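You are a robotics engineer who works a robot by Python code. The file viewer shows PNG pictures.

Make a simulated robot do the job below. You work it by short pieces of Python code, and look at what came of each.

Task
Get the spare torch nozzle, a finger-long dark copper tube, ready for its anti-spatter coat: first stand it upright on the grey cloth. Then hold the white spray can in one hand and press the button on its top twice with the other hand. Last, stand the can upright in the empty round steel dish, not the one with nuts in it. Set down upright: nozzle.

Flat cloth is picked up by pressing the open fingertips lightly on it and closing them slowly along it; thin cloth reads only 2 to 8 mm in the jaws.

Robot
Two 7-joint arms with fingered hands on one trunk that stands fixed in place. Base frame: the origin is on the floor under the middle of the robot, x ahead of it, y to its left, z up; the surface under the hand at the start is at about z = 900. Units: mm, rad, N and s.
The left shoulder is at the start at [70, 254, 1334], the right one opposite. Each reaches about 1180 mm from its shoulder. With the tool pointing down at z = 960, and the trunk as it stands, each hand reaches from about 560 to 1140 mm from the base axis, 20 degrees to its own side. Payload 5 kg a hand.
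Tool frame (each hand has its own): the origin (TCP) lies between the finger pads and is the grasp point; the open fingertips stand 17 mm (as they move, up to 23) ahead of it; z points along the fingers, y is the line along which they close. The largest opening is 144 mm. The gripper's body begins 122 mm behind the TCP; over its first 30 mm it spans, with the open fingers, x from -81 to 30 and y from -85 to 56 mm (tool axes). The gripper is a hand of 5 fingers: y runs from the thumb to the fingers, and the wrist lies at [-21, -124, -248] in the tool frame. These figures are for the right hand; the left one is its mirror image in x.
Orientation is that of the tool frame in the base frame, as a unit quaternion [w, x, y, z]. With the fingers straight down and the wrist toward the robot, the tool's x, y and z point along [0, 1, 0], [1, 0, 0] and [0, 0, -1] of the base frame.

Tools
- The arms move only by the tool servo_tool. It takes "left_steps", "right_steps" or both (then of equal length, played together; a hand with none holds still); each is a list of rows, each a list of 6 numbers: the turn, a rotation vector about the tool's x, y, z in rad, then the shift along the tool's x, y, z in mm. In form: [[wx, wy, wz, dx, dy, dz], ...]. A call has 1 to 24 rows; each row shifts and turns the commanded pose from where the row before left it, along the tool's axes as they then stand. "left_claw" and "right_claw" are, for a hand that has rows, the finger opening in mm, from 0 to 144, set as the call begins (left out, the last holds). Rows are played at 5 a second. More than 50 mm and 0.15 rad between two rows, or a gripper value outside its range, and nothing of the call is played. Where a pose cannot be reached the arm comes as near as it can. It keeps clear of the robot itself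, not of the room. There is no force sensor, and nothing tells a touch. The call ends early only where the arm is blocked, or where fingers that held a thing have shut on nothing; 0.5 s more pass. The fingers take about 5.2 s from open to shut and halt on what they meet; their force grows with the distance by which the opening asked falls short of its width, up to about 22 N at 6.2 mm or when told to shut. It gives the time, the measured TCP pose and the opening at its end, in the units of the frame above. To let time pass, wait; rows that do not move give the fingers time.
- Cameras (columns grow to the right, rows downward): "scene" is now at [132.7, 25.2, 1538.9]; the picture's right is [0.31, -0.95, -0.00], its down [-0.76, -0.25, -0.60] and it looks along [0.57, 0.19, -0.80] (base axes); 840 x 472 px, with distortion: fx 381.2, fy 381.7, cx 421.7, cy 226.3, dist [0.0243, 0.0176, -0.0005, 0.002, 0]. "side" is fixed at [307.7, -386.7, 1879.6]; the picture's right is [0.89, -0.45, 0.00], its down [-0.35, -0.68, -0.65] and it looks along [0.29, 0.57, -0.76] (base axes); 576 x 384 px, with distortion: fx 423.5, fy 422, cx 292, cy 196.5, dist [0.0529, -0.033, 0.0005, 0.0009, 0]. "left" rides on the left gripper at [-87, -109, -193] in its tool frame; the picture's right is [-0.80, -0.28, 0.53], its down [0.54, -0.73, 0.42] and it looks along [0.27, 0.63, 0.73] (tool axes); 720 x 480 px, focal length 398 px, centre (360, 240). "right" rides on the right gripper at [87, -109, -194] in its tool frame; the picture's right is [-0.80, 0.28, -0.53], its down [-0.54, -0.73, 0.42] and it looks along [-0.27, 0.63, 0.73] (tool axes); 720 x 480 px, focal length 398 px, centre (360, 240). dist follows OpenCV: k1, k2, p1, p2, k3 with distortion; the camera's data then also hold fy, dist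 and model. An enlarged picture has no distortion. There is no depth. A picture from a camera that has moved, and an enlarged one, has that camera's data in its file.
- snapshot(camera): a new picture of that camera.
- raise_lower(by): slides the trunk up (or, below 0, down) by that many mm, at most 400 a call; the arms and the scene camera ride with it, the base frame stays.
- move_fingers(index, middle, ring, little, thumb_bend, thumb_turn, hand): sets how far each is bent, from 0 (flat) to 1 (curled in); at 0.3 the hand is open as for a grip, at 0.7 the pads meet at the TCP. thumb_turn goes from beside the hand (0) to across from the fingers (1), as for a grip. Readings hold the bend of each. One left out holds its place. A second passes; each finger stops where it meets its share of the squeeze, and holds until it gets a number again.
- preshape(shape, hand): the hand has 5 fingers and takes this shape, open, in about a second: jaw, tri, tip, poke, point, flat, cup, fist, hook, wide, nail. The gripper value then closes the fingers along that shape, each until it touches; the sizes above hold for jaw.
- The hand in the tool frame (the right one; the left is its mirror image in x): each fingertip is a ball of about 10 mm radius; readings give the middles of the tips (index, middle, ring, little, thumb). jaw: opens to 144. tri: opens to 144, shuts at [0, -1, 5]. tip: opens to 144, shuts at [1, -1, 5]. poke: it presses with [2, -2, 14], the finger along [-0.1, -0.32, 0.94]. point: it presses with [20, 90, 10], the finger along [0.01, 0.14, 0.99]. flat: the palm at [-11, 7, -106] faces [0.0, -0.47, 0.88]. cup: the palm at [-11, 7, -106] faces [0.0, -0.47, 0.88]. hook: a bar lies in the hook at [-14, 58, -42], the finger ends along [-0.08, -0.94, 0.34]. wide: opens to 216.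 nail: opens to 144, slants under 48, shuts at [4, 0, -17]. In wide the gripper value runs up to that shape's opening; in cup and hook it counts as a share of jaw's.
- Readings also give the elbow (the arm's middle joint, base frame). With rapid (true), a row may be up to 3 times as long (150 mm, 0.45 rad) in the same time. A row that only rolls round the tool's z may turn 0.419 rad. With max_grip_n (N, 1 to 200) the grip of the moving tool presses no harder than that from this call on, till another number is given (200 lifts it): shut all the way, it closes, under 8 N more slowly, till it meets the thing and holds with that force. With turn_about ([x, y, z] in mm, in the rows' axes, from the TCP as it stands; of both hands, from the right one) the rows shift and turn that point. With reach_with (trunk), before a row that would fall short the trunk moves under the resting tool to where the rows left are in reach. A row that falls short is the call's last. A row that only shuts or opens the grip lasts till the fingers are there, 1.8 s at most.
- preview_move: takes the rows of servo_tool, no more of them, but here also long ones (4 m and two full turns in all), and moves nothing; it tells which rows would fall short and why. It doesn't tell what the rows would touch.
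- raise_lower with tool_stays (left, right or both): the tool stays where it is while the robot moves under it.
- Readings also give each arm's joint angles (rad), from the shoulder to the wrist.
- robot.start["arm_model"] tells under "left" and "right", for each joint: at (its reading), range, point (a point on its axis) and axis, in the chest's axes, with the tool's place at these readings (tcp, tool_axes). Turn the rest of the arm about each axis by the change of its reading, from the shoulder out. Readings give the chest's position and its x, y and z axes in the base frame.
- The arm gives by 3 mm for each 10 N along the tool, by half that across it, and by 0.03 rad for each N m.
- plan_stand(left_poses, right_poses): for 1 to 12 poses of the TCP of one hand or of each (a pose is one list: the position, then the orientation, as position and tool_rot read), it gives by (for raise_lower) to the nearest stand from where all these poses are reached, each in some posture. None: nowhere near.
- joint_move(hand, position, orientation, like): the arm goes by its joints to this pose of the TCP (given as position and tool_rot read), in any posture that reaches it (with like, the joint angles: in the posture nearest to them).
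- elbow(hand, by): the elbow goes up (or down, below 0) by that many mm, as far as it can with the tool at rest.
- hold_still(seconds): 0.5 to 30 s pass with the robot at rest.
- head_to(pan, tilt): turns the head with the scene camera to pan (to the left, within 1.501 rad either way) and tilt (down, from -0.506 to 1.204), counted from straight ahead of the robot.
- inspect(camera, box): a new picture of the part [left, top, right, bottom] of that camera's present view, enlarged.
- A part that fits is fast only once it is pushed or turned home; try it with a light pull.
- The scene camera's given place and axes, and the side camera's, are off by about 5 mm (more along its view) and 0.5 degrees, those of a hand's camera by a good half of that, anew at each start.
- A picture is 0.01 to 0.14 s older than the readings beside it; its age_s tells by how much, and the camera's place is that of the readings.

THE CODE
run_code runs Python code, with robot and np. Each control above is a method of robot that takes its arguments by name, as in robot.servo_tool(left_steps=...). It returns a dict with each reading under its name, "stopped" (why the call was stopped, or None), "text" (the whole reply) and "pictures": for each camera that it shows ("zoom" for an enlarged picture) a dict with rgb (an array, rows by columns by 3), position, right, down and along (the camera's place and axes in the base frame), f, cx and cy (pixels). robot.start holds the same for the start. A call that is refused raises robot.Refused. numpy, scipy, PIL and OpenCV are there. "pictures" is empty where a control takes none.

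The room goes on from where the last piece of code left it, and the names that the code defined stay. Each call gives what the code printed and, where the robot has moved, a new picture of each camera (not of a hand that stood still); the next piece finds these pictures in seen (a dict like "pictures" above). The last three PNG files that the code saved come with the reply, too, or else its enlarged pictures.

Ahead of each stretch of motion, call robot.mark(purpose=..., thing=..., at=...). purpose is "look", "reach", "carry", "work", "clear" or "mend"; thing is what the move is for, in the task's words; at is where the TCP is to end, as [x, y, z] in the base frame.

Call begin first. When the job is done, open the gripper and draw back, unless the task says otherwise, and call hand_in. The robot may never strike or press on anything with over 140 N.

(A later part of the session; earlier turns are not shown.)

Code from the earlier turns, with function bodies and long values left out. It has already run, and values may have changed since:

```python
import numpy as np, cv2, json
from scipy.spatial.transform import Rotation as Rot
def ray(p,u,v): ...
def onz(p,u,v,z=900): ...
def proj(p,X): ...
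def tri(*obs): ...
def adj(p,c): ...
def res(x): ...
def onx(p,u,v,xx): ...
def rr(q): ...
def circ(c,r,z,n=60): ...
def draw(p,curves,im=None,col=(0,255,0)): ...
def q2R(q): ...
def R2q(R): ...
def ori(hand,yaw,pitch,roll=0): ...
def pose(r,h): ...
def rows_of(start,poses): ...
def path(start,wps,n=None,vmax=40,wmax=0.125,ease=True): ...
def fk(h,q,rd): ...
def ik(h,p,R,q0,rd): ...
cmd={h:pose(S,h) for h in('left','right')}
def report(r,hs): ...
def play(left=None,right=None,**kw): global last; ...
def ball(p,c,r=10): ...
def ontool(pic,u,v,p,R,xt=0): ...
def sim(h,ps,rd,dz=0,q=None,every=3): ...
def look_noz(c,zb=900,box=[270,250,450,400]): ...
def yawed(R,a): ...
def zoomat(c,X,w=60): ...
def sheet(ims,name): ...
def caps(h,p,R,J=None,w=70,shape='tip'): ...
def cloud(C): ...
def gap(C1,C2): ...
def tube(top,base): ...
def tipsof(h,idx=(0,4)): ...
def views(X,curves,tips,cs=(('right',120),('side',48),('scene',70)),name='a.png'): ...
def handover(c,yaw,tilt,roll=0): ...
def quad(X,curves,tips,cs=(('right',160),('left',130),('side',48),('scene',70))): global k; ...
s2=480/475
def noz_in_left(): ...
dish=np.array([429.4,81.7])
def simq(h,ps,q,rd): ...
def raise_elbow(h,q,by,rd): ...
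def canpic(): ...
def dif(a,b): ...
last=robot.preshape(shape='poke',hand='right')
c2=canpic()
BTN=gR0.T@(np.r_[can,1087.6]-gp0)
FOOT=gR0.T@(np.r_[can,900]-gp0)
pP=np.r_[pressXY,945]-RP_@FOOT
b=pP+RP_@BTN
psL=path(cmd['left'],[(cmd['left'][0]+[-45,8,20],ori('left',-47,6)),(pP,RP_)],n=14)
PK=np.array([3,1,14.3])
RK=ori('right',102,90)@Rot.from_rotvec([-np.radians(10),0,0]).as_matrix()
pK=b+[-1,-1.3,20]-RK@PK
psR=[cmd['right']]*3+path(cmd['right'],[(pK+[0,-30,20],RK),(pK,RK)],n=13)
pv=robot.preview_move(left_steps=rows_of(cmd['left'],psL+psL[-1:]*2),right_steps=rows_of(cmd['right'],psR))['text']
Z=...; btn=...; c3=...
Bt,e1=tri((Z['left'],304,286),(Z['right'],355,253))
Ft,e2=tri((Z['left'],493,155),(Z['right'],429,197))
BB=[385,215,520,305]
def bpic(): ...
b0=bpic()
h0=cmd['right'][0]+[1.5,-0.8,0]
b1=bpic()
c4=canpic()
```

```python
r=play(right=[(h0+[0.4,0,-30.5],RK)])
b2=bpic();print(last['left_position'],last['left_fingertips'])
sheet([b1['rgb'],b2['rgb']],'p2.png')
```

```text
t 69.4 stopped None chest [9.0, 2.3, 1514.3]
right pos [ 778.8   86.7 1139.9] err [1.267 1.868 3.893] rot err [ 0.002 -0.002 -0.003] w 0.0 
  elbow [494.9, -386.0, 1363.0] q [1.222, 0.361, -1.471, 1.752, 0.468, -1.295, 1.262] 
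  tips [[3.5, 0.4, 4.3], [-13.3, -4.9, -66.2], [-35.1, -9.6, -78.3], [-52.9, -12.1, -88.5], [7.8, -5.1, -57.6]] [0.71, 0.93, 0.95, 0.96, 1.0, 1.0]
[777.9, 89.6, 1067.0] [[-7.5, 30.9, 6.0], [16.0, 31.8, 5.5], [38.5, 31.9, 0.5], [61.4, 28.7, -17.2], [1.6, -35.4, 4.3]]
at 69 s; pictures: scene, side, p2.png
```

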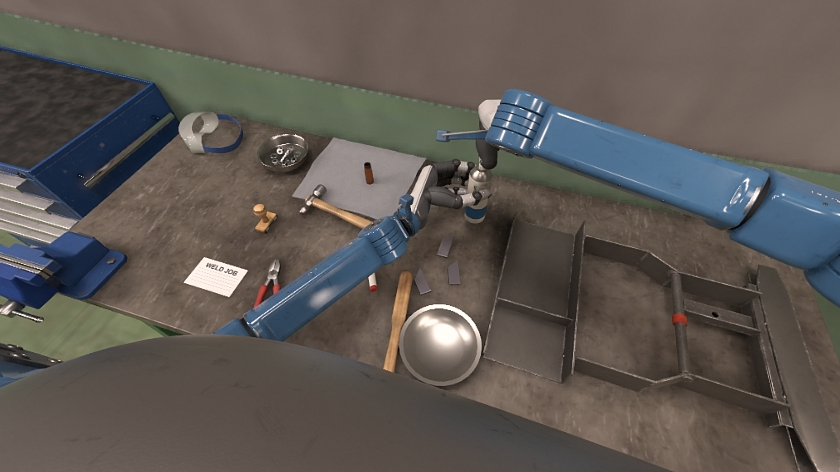

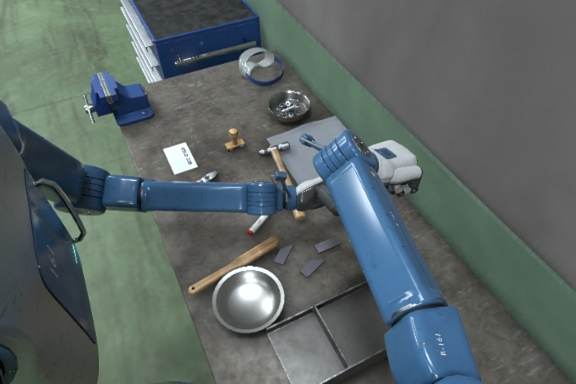

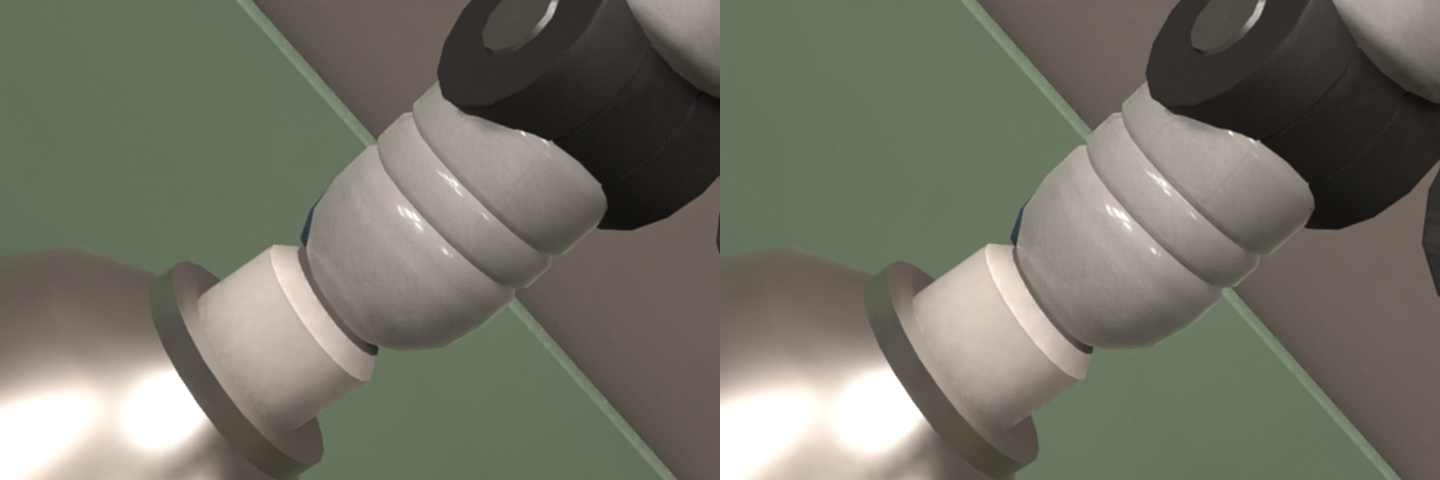

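```python
h1=h0+[0.4,0,0]
r=play(right=[(h1-[0,0,d],RK) for d in(25,18,13)])
b3=bpic()
if not r['stopped']:
    r=play(right=[(h1-[0,0,d],RK) for d in(18,22,26,29,30.5)])
    b4=bpic();sheet([b3['rgb'],b4['rgb']],'p3.png')
```

```text
t 70.5 stopped None chest [7.8, 0.9, 1514.5]
right pos [ 780.1   85.  1154. ] err [2.567 0.168 0.493] rot err [-0.001  0.001 -0.003] w 0.0 
  elbow [496.5, -387.1, 1375.8] q [1.246, 0.365, -1.471, 1.761, 0.494, -1.307, 1.262] 
  tips [[3.7, 2.3, 5.1], [-13.3, -4.9, -66.2], [-35.1, -9.6, -78.3], [-52.9, -12.1, -88.5], [8.0, -3.8, -58.5]] [0.71, 0.93, 0.95, 0.96, 1.0, 1.0]
t 72.0 stopped None chest [7.8, 0.8, 1514.5]
right pos [ 779.1   86.1 1141.4] err [1.567 1.268 5.393] rot err [ 0.004 -0.003 -0.003] w 0.0 
  elbow [492.6, -386.3, 1365.1] q [1.227, 0.363, -1.475, 1.756, 0.469, -1.295, 1.267] 
  tips [[2.7, 0.2, 4.6], [-13.3, -4.9, -66.2], [-35.1, -9.6, -78.3], [-52.9, -12.1, -88.5], [8.0, -3.8, -58.5]] [0.71, 0.93, 0.95, 0.96, 1.0, 1.0]
at 72 s; pictures: scene, side, p3.png
```

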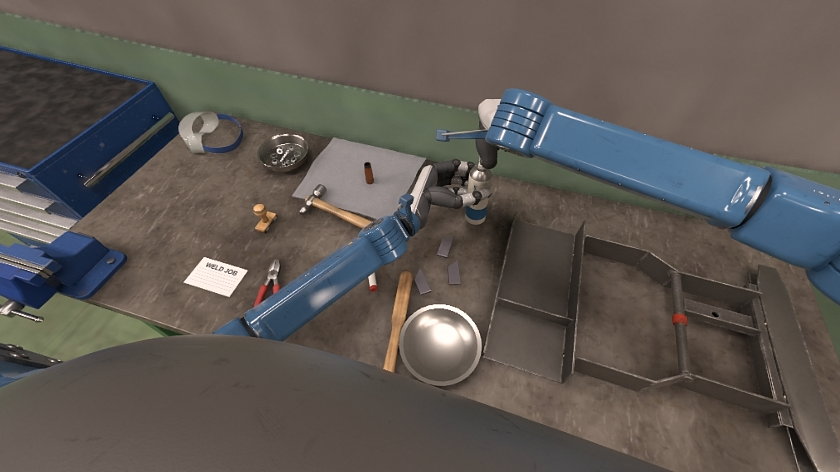

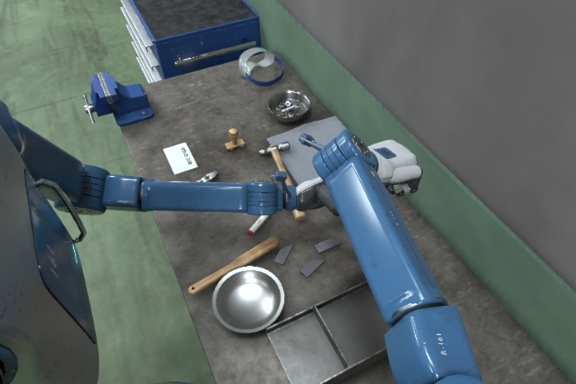

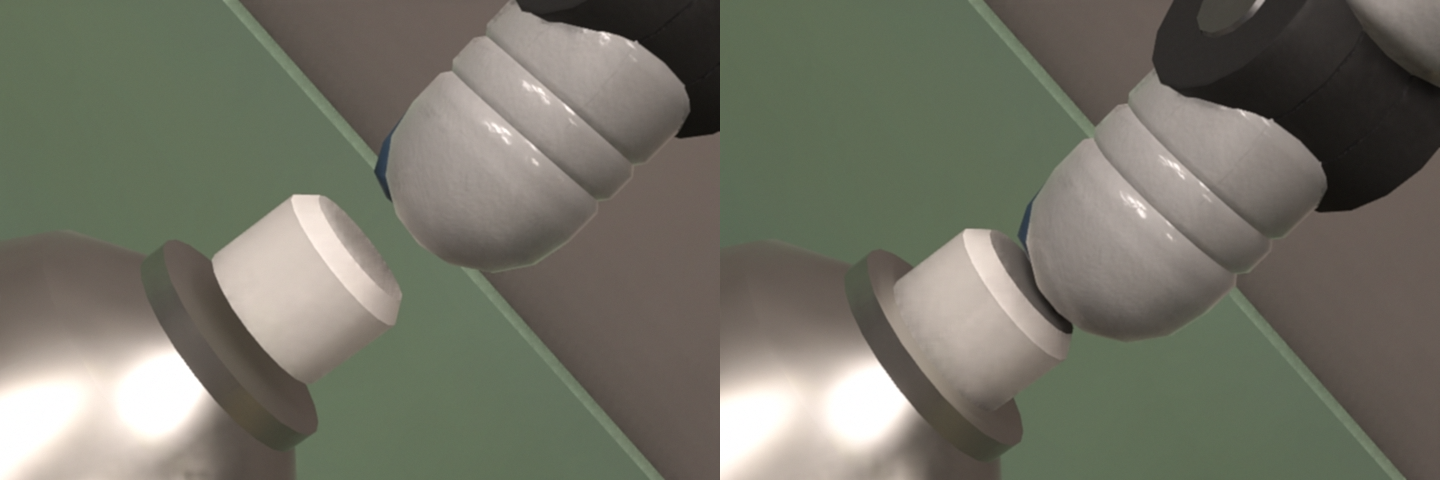

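```python
pEnd=np.array([770,-130,1250.])
robot.mark(purpose='clear',thing='button on top of the spray can',at=[float(v) for v in pEnd])
ps=[(h1-[0,0,d],RK) for d in(25,16)]
ps+=path(ps[-1],[(h1+[0,-6,25],RK),(pEnd,RK)],n=10)
r=play(right=ps)
def canwire(foot,tp):
    a=(tp-foot)/np.linalg.norm(tp-foot);u=np.cross(a,[1,0,0]);u/=np.linalg.norm(u);v=np.cross(a,u);t=np.linspace(0,2*np.pi,60)[:,None]
    return [foot+a*s+r*(np.cos(t)*u+np.sin(t)*v) for s,r in((0,26.3),(152,26.3),(186.3,8))]
def can_now(): p,R=pose(last,'left');return p+R@FOOT,p+R@BTN
Z=quad(btn()-[0,0,80],canwire(*can_now()),[],cs=(('left',200),('right',140),('side',60),('scene',80)))
```

```text
t 75.6 stopped None chest [8.7, 0.2, 1514.5]
right pos [ 771.6 -129.6 1253.1] err [1.6 0.4 3.1] rot err [ 0.    -0.001 -0.   ] w 0.0 
  elbow [411.0, -569.0, 1434.8] q [1.319, 0.806, -1.342, 2.011, 0.735, -1.229, 1.054] 
  tips [[3.7, 1.1, 4.5], [-13.3, -4.9, -66.2], [-35.1, -9.6, -78.3], [-52.9, -12.1, -88.5], [8.0, -3.8, -58.5]] [0.71, 0.93, 0.95, 0.96, 1.0, 1.0]
at 76 s; pictures: scene, right, side, v12a.png, v12b.png
```

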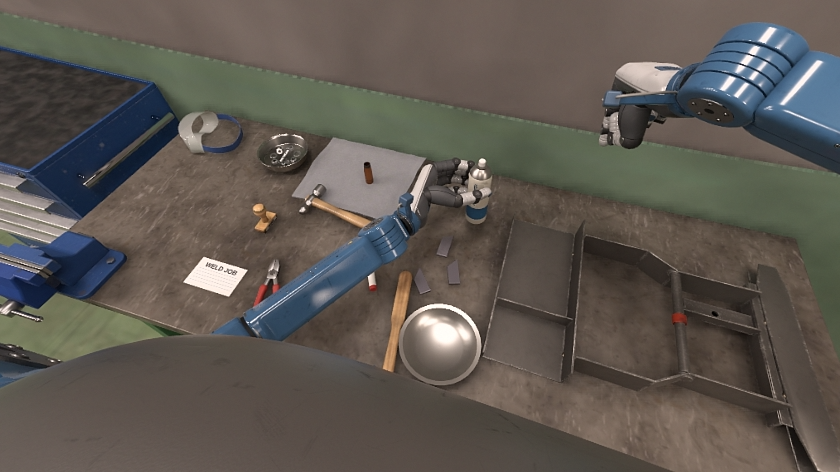

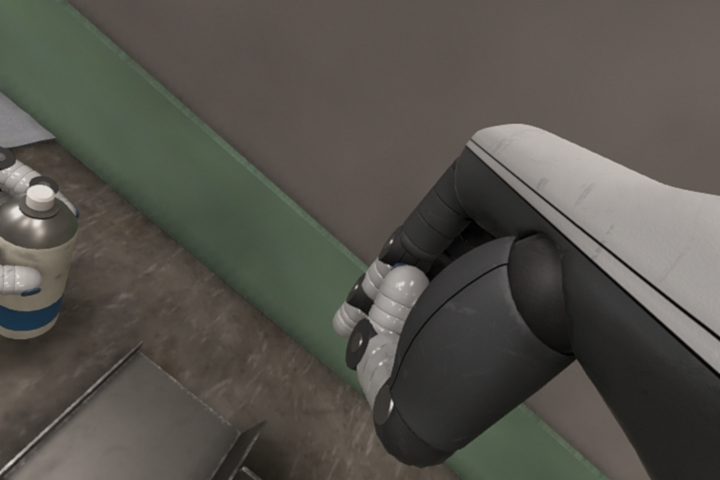

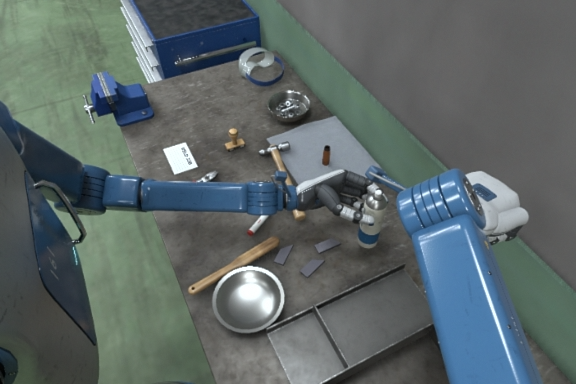

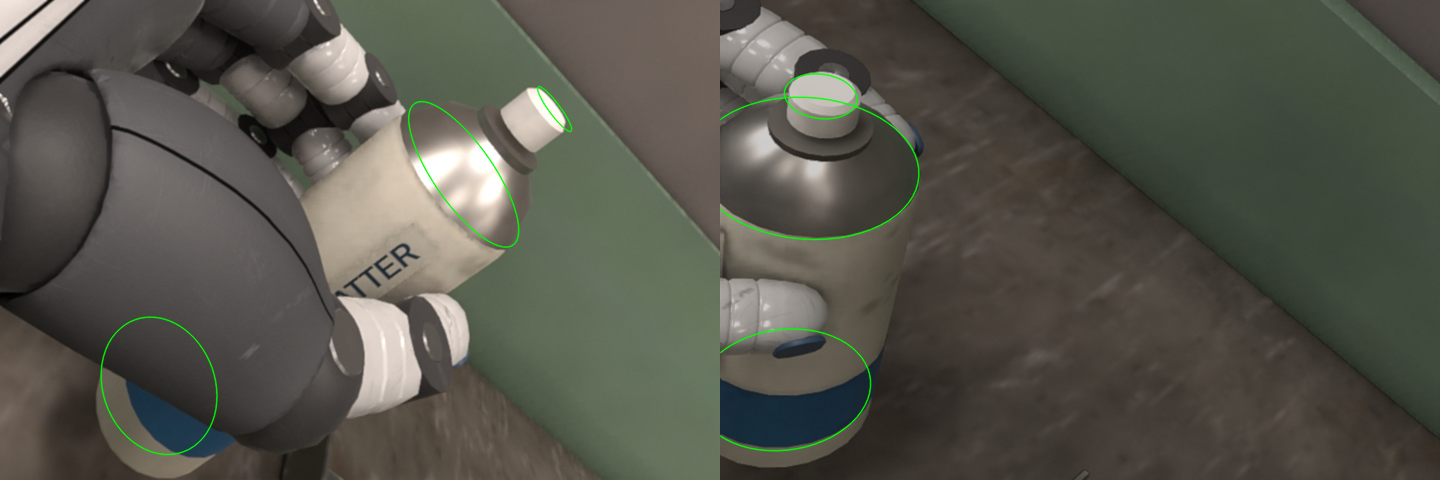

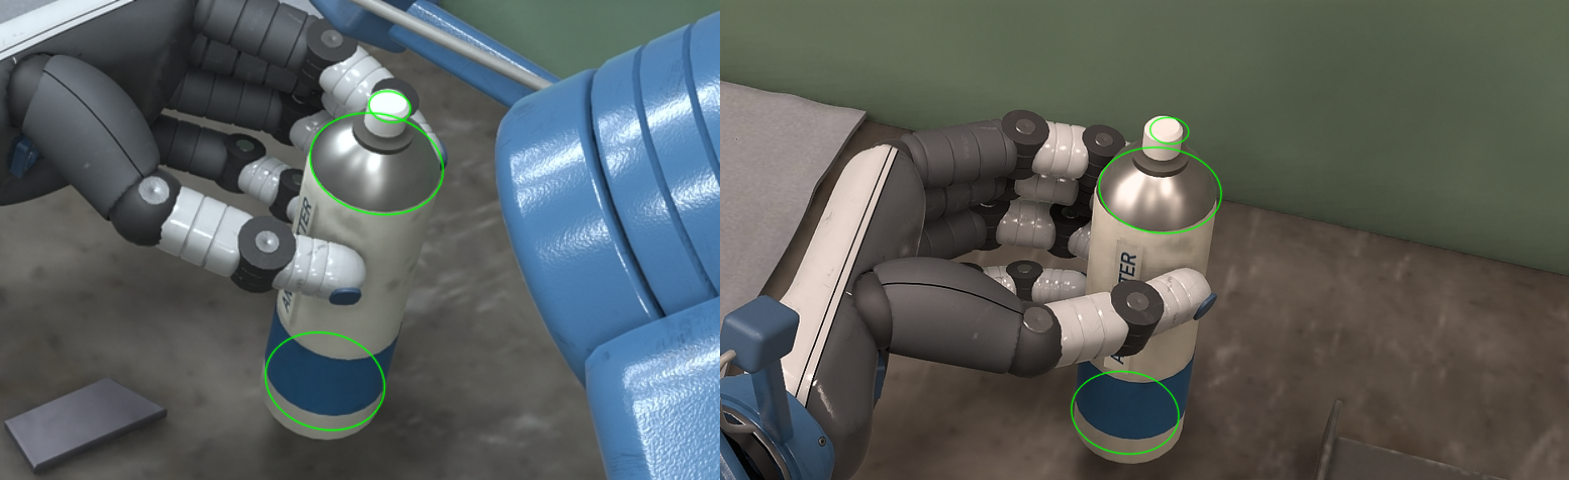

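```python
f0,t0=can_now()
def shift(X,offs): return tri(*[(Z[c],*(proj(Z[c],X)[0]+np.array(o)/s)) for c,o,s in offs])
f1,e1=shift(f0,[('left',(-2,21),1),('right',(-1,16),1),('side',(-2,8),1.25),('scene',(3,9),s2)])
t1,e2=shift(t0,[('left',(-5,2),1),('right',(0,0),1),('side',(0,0),1.25),('scene',(-4,0),s2)])
print(f1-f0,e1,t1-t0,e2,np.linalg.norm(t1-f1))
pl,Rl=pose(last,'left');ax=Rl.T@(t1-f1);ax/=np.linalg.norm(ax);BTN=Rl.T@(t1-pl);FOOT=BTN-ax*187.6;print(FOOT,BTN,'tilt',np.degrees(np.arccos((Rl@ax)[2])))
def upright(R): return Rot.from_rotvec(np.cross(R@ax,[0,0,1])).as_matrix()@R
RDish=upright(ori('left',-92,6));pDish=np.r_[dish,925]-RDish@FOOT
psL=path(cmd['left'],[(np.array([600,90,1082.]),upright(ori('left',-76,6))),(pDish+[18,0,30],upright(ori('left',-91,6))),(pDish,RDish)],n=20)
sim('left',psL,last,every=2);print([np.round(p+R@FOOT) for p,R in psL[-9:]])
print(robot.preview_move(left_steps=rows_of(cmd['left'],psL+[(pDish-[0,0,25],RDish)]))['text'])
Zd=quad(np.r_[dish,915],[circ(dish,87.6,926.8),circ(dish,26.3,904)],[],cs=(('side',60),('scene',85)))
```

```text
[-3.855 -3.364 -2.085] [1.905 1.045 1.77  0.902] [ 0.648  0.888 -1.347] [0.772 0.21  0.204 0.884] 188.47189454909832
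[123.726  -5.319  14.284] [-62.511   0.45   -7.539] tilt 2.214027955719165
0 [ 774.   90. 1069.] [ 0.14  0.46 -0.51  1.7  -0.34 -0.15  2.31] 0.0 elb [ 159.  445. 1097.] wr [ 543.  246. 1074.]
2 [ 747.   90. 1072.] [ 0.1   0.51 -0.53  1.75 -0.32 -0.13  2.32] 0.0 elb [ 145.  466. 1104.] wr [ 523.  256. 1077.]
4 [ 704.   90. 1077.] [ 0.05  0.58 -0.54  1.83 -0.31 -0.1   2.33] 0.0 elb [ 123.  495. 1117.] wr [ 491.  270. 1081.]
6 [ 661.   90. 1080.] [ 0.    0.65 -0.54  1.9  -0.3  -0.06  2.34] 0.0 elb [ 101.  520. 1131.] wr [ 461.  284. 1084.]
8 [ 619.   90. 1082.] [-0.06  0.7  -0.54  1.95 -0.3  -0.01  2.34] 0.0 elb [  79.  542. 1146.] wr [ 432.  296. 1086.]
10 [ 575.   89. 1082.] [-0.12  0.76 -0.54  2.   -0.3   0.05  2.33] 0.0 elb [  59.  561. 1162.] wr [ 403.  308. 1086.]
12 [ 527.   86. 1082.] [-0.19  0.81 -0.53  2.05 -0.31  0.11  2.33] 0.0 elb [  38.  578. 1179.] wr [ 372.  317. 1085.]
14 [ 482.   83. 1081.] [-0.24  0.85 -0.53  2.08 -0.31  0.17  2.32] 0.0 elb [  22.  592. 1195.] wr [ 345.  325. 1085.]
16 [ 448.   81. 1080.] [-0.27  0.89 -0.54  2.1  -0.32  0.23  2.31] 0.0 elb [  16.  605. 1210.] wr [ 328.  333. 1083.]
18 [ 433.   81. 1056.] [-0.31  0.86 -0.54  2.06 -0.33  0.28  2.28] 0.0 elb [   4.  597. 1204.] wr [ 317.  334. 1060.]
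19 [ 431.   81. 1050.] [-0.31  0.86 -0.54  2.05 -0.33  0.3   2.27] 0.0 elb [   2.  595. 1202.] wr [ 315.  335. 1053.]
[array([549.,  88., 957.]), array([526.,  86., 957.]), array([502.,  85., 957.]), array([481.,  83., 956.]), array([462.,  82., 956.]), array([447.,  82., 955.]), array([437.,  82., 944.]), array([432.,  82., 931.]), array([429.,  82., 925.])]
every row is in reach
left fingertips at the last pose, as now bent (base frame): [[460.0, 73.0, 1033.0], [462.0, 76.0, 1010.0], [462.0, 84.0, 987.0], [461.0, 103.0, 967.0], [395.0, 78.0, 1024.0]]
at 76 s; pictures: scene, side, v13a.png, v13b.png
```

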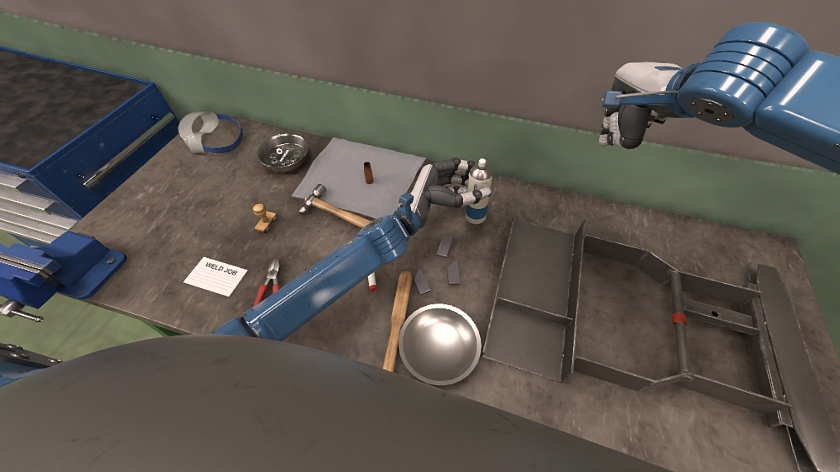

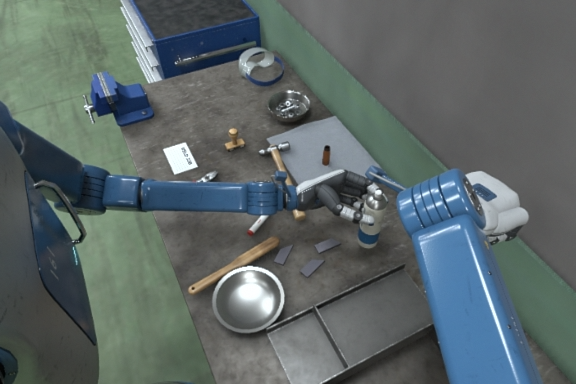

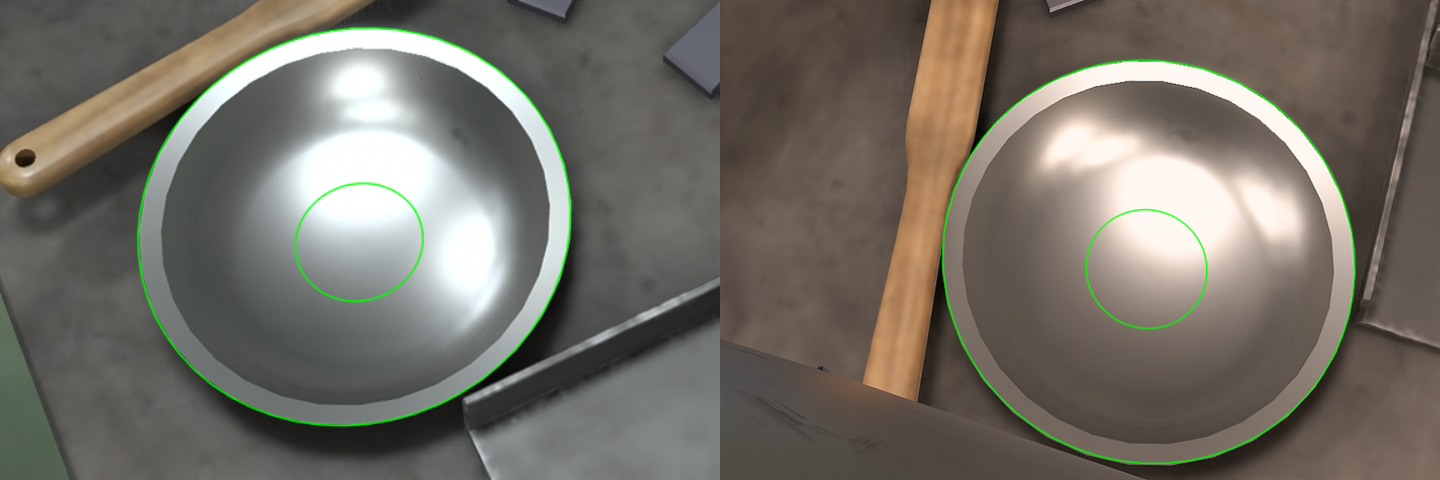

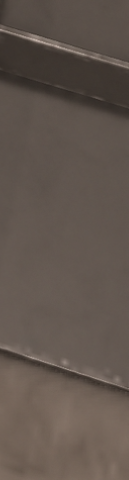

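```python
cmd['left']=(cmd['left'][0]+[-1.4,-1.3,0],Rot.from_rotvec([-0.002,0.004,-0.001]).as_matrix()@cmd['left'][1])
pDish=np.r_[dish,920]-RDish@FOOT
psL=path(cmd['left'],[(np.array([600,90,1082.]),upright(ori('left',-76,6))),(pDish+[18,0,33],upright(ori('left',-91,6))),(pDish,RDish)],n=20)
c5=canpic()
robot.mark(purpose='carry',thing='white spray can',at=[float(v) for v in pDish-[0,0,15]])
r=play(left=psL)
c6=canpic();print(can_now())
Z=quad(btn()-[0,0,95],canwire(*can_now())+[circ(dish,87.6,926.8),circ(dish,26.3,905)],[],cs=(('left',220),('side',90),('scene',130)))
sheet([c6['rgb'],dif(c5,c6)],'w2.png')
```

```text
t 80.2 stopped None chest [6.2, 1.2, 1513.3]
left pos [ 431.8   81.9 1044. ] err [ 0.921  0.464 -0.652] rot err [-0.002 -0.001 -0.003] w 41.7 
  elbow [-4.6, 591.7, 1195.7] q [-0.326, 0.841, -0.518, 2.046, -0.389, 0.307, 2.311] 
  tips [[-7.5, 30.9, 6.0], [15.6, 32.4, 5.3], [39.0, 30.6, -0.1], [61.4, 28.7, -17.2], [0.1, -35.5, 3.9]] [0.58, 0.58, 0.59, 0.61, 0.58, 1.0]
(array([430.455,  81.922, 919.346]), array([ 430.256,   82.293, 1106.946]))
at 80 s; pictures: scene, left, side, v14a.png, v14b.png, w2.png
```

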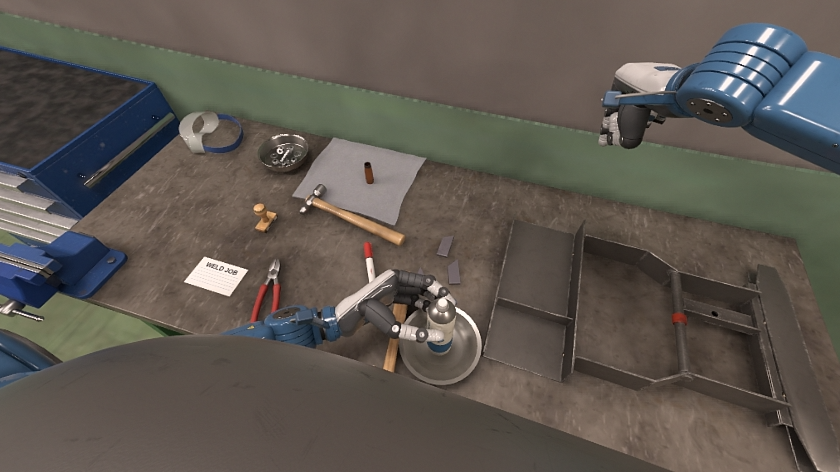

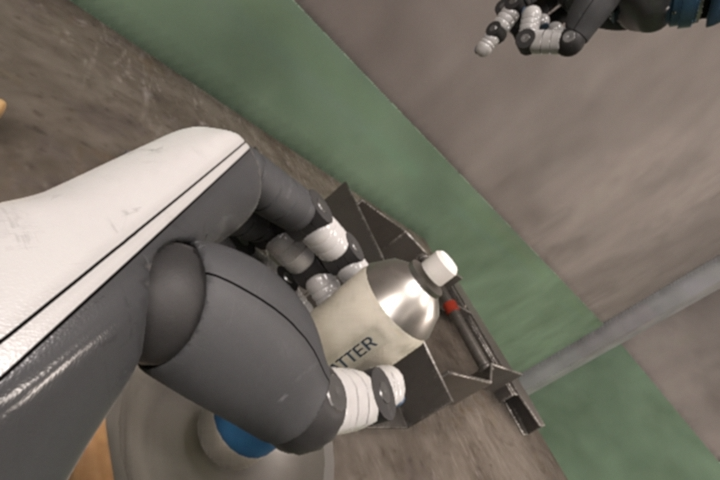

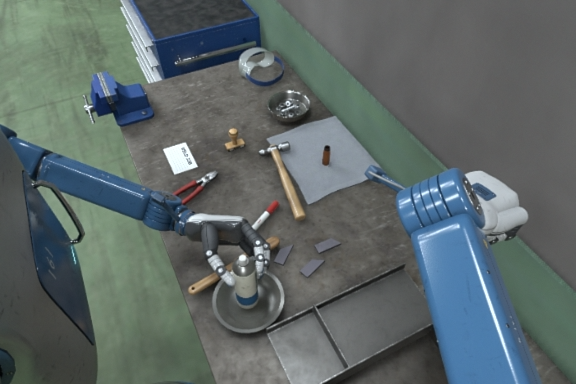

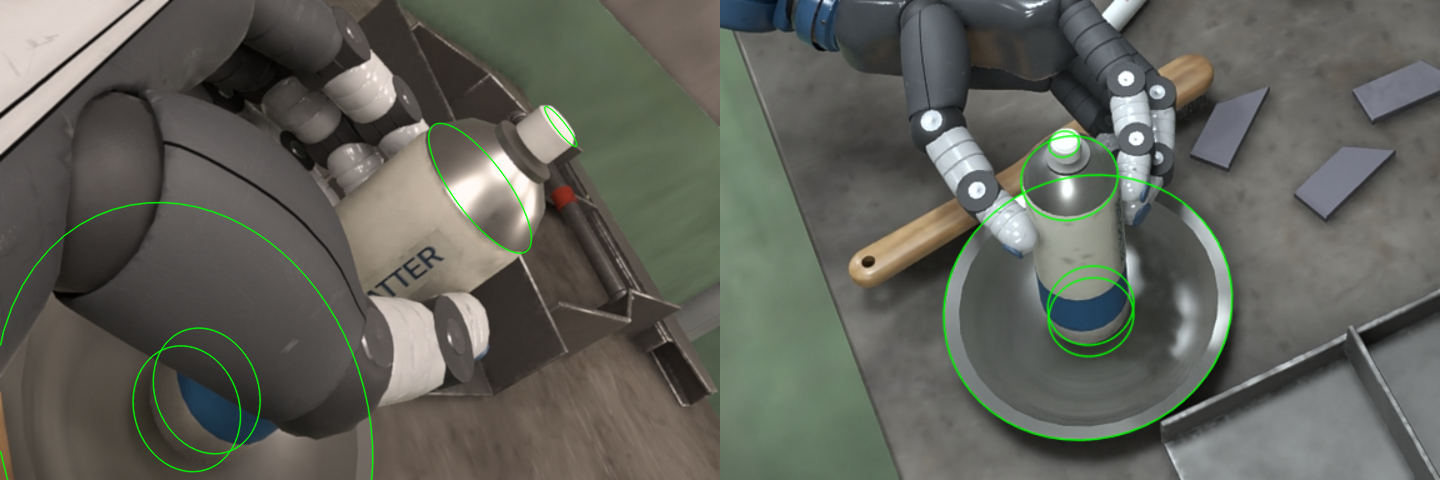

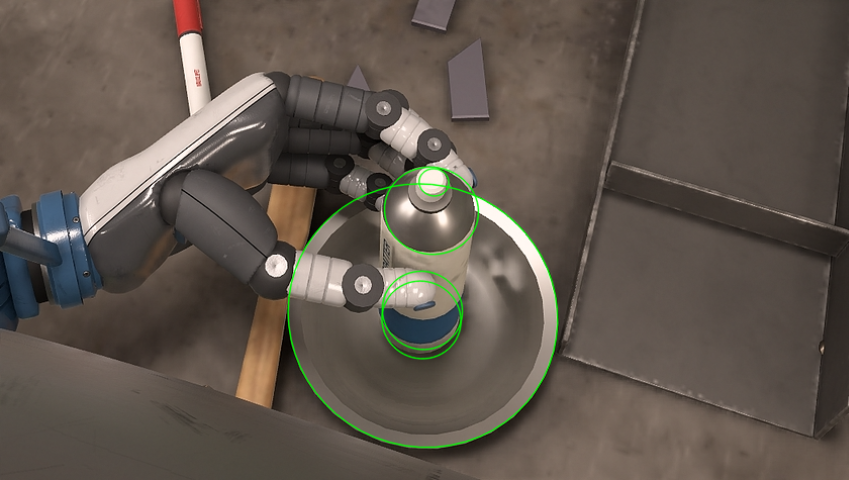

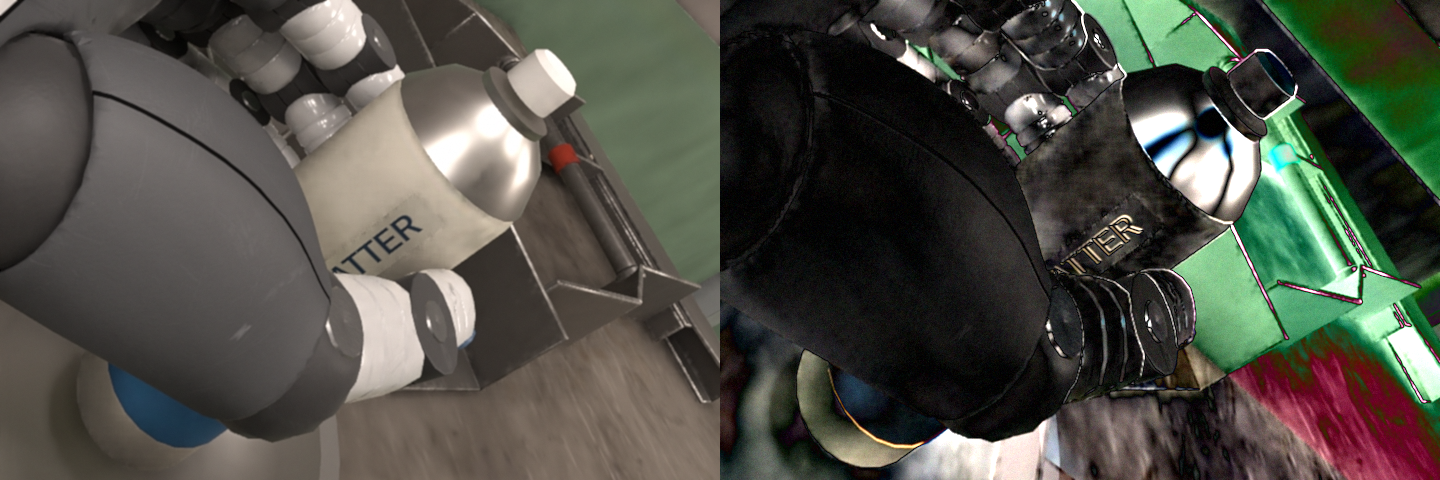

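```python
pd0=cmd['left'][0].copy()
def shiftpx(a,b,box):
    l,t,r_,b_=box;A=cv2.cvtColor(a['rgb'],cv2.COLOR_RGB2GRAY).astype(np.float32);B=cv2.cvtColor(b['rgb'],cv2.COLOR_RGB2GRAY).astype(np.float32)
    A=cv2.resize(A[t:b_,l:r_],None,fx=4,fy=4);B=cv2.resize(B[t-20:b_+20,l-20:r_+20],None,fx=4,fy=4)
    m=cv2.matchTemplate(B,A,cv2.TM_CCOEFF_NORMED);_,v,_,loc=cv2.minMaxLoc(m);return np.array(loc)/4-20,round(v,2)
r=play(left=[(pd0+[-0.5,0,-d],RDish) for d in(4,8,11,13,14)])
c7=canpic();print(can_now(),shiftpx(c6,c7,(355,205,440,268)))
Z=quad(np.r_[dish,915],[],[],cs=(('left',110),('side',48),('scene',70)))
sheet([c7['rgb'],dif(c6,c7)],'w3.png')
```

```text
t 81.4 stopped None chest [6.4, 1.2, 1513.3]
left pos [ 431.7   81.4 1030.2] err [ 1.321 -0.036 -0.452] rot err [-0.002 -0.001 -0.003] w 42.4 
  elbow [-5.8, 582.3, 1192.4] q [-0.325, 0.822, -0.525, 2.012, -0.389, 0.33, 2.293] 
  tips [[-7.5, 30.9, 6.0], [15.6, 32.4, 5.3], [39.0, 32.3, -0.1], [61.4, 28.7, -17.2], [0.0, -33.2, 4.6]] [0.58, 0.58, 0.59, 0.61, 0.58, 1.0]
(array([430.355,  81.422, 905.546]), array([ 430.156,   81.793, 1093.146])) (array([-2.  ,  1.75]), 0.99)
at 81 s; pictures: scene, left, side, v15a.png, v15b.png, w3.png
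```

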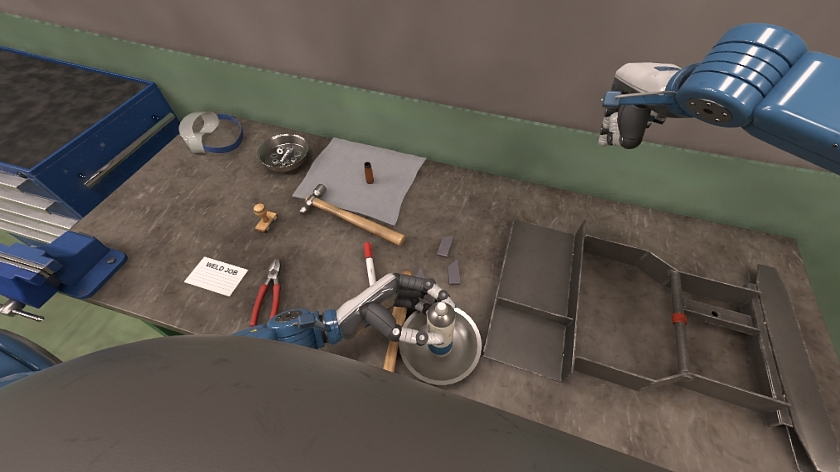

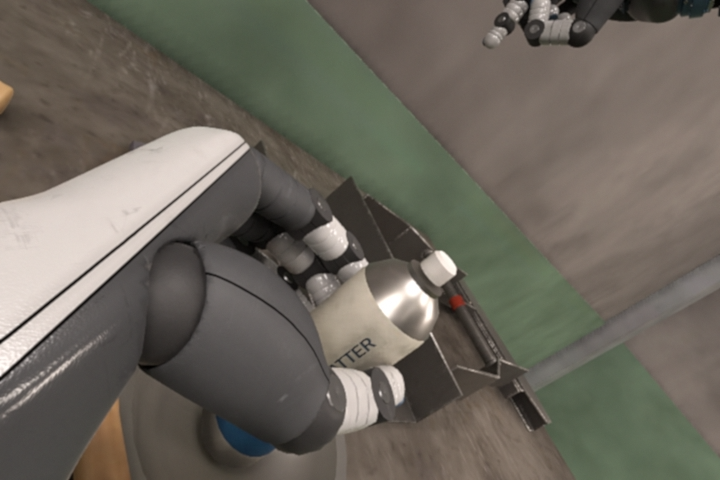

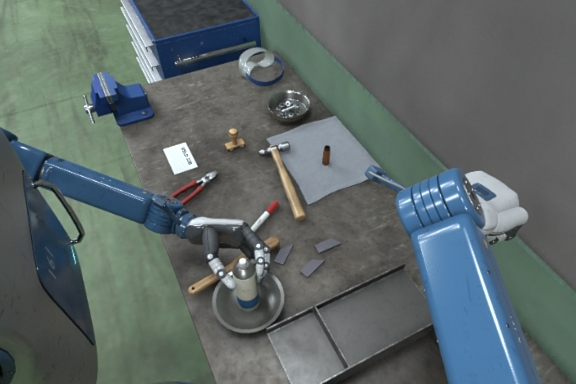

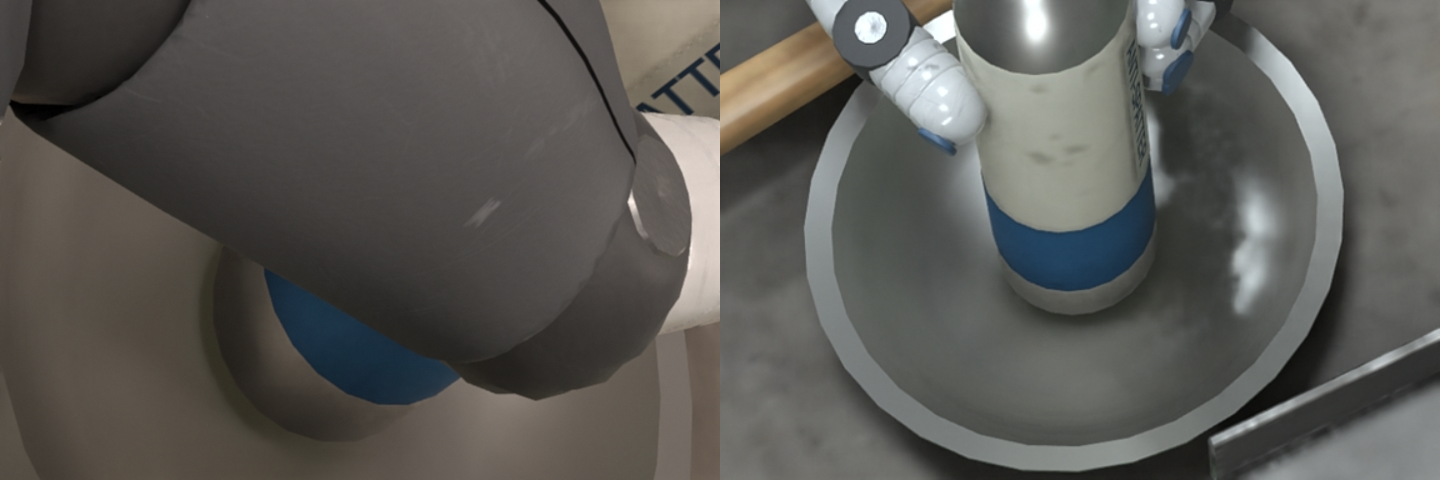

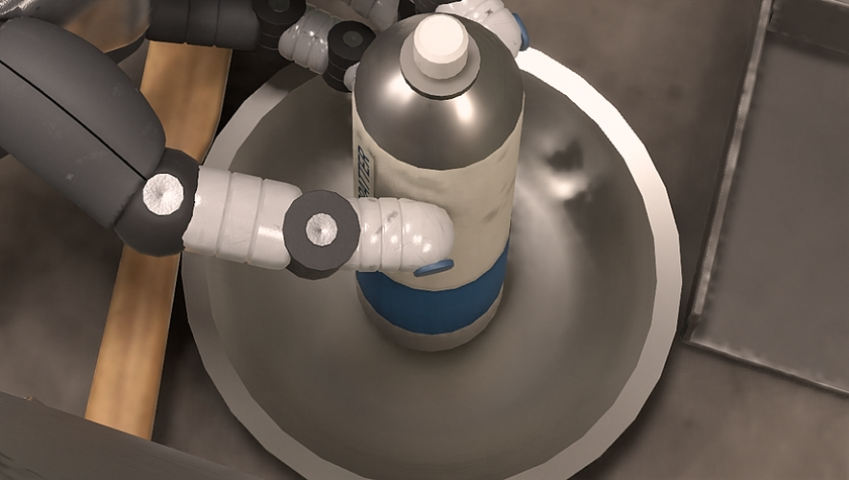

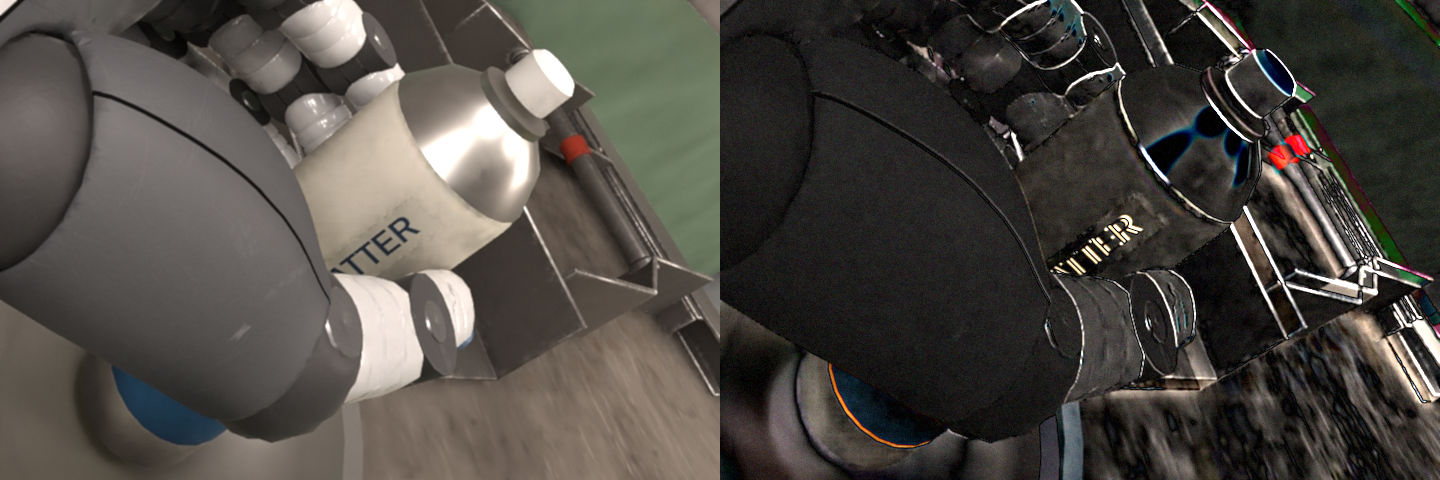

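```python
r=play(left=[(pd0+[-0.5,0,-d],RDish) for d in(16,18)])
c8=canpic();print(can_now(),shiftpx(c7,c8,(355,205,440,268)),'bg',shiftpx(c7,c8,(560,250,690,330)),shiftpx(c6,c7,(560,250,690,330)))
Zp=Z;Z=quad(np.r_[dish,915],[],[],cs=(('left',110),('side',48),('scene',70)))
print('side can',shiftpx(Zp['side'],Z['side'],(225,150,345,245)),'side thumb',shiftpx(Zp['side'],Z['side'],(95,21,160,70)))
sheet([dif(Zp['side'],Z['side']),dif(c7,c8)],'w4.png')
```

```text
t 82.3 stopped None chest [5.9, 0.9, 1513.4]
left pos [ 430.2   81.  1027.2] err [-0.179 -0.436  0.548] rot err [-0.    -0.003 -0.003] w 42.4 
  elbow [-8.7, 582.1, 1188.9] q [-0.326, 0.817, -0.524, 2.004, -0.389, 0.337, 2.286] 
  tips [[-7.5, 30.9, 6.0], [15.6, 32.4, 5.3], [39.0, 32.3, -0.1], [61.4, 28.7, -17.2], [0.0, -33.2, 4.6]] [0.58, 0.58, 0.59, 0.61, 0.58, 1.0]
(array([429.108,  81.267, 902.544]), array([ 428.528,   81.27 , 1090.143])) (array([ 1. , -0.5]), 1.0) bg (array([ 2.75, -3.  ]), 0.93) (array([13.75, -9.25]), 0.72)
side can (array([-0.25,  3.75]), 1.0) side thumb (array([-1.25,  5.5 ]), 0.99)
at 82 s; pictures: scene, side, v16a.png, v16b.png, w4.png
```

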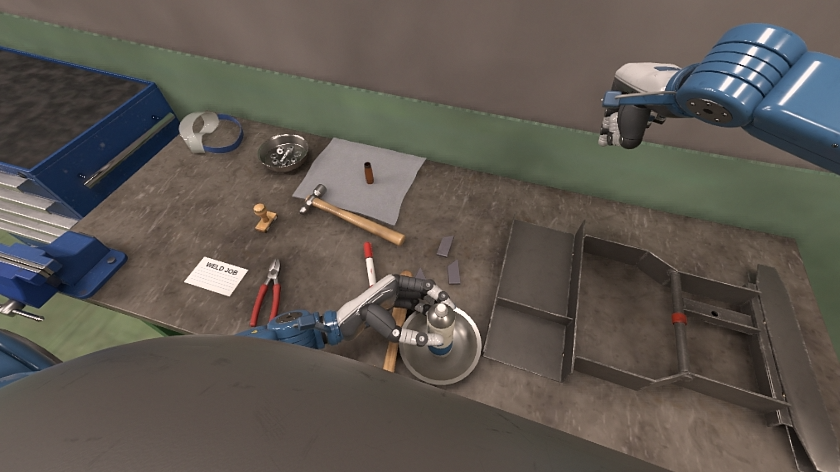

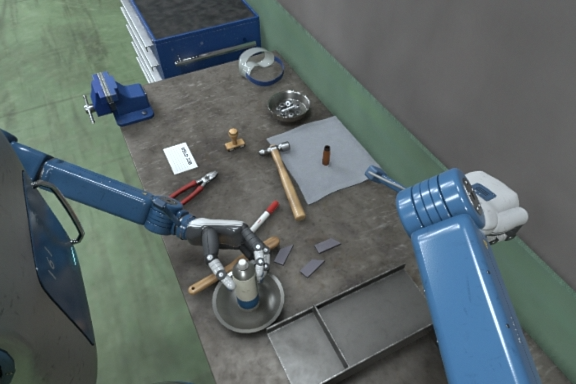

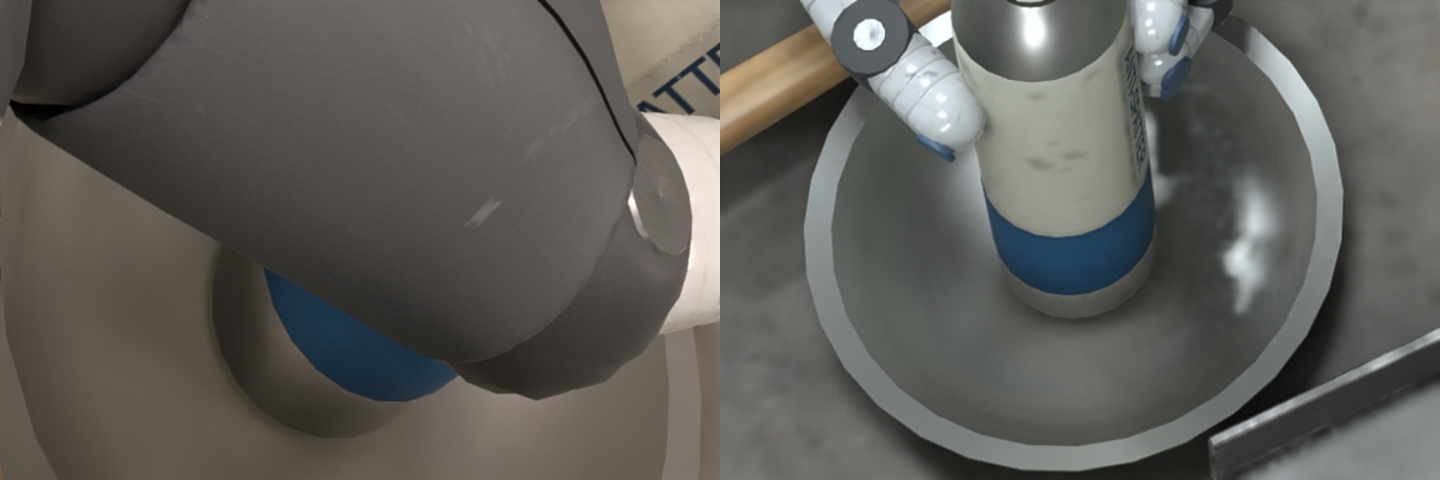

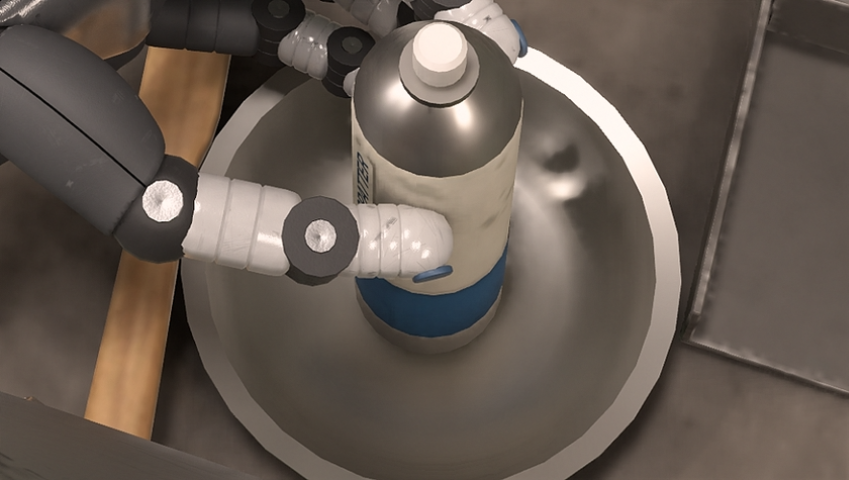

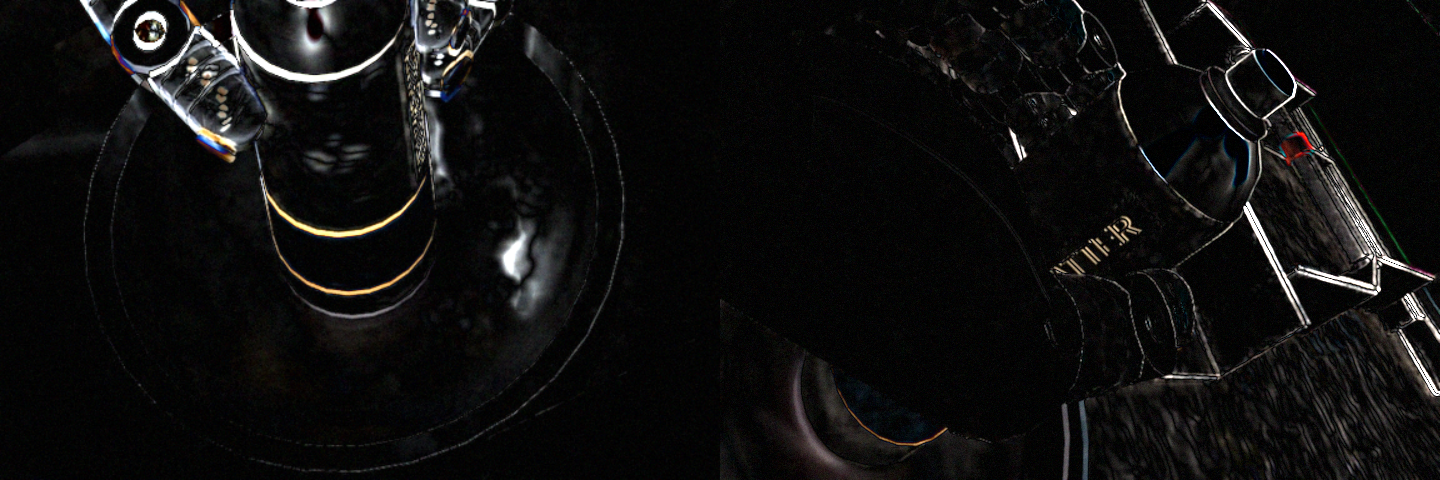

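```python
pOut=cmd['left'][0]+[35,150,110]
robot.mark(purpose='clear',thing='white spray can',at=[float(v) for v in pOut])
r=play(left=[cmd['left']],left_claw=68)
F=np.r_[dish,903.]
Z=quad(F+[0,0,95],canwire(F,F+[0,0,187.6]),[],cs=(('left',220),('side',70),('scene',100)))
```

```text
t 83.6 stopped None chest [6.1, 1.2, 1513.3]
left pos [ 430.5   83.2 1025.4] err [ 0.121  1.764 -1.252] rot err [ 0.001 -0.     0.   ] w 66.2 
  elbow [-7.0, 582.6, 1190.1] q [-0.325, 0.817, -0.525, 2.004, -0.389, 0.335, 2.288] 
  tips [[-9.0, 44.0, 5.7], [15.4, 43.3, 5.8], [38.8, 44.1, 0.9], [61.4, 46.4, -16.7], [0.0, -45.6, 4.3]] [0.51, 0.51, 0.51, 0.51, 0.53, 1.0]
at 84 s; pictures: scene, left, side, v17a.png, v17b.png
```

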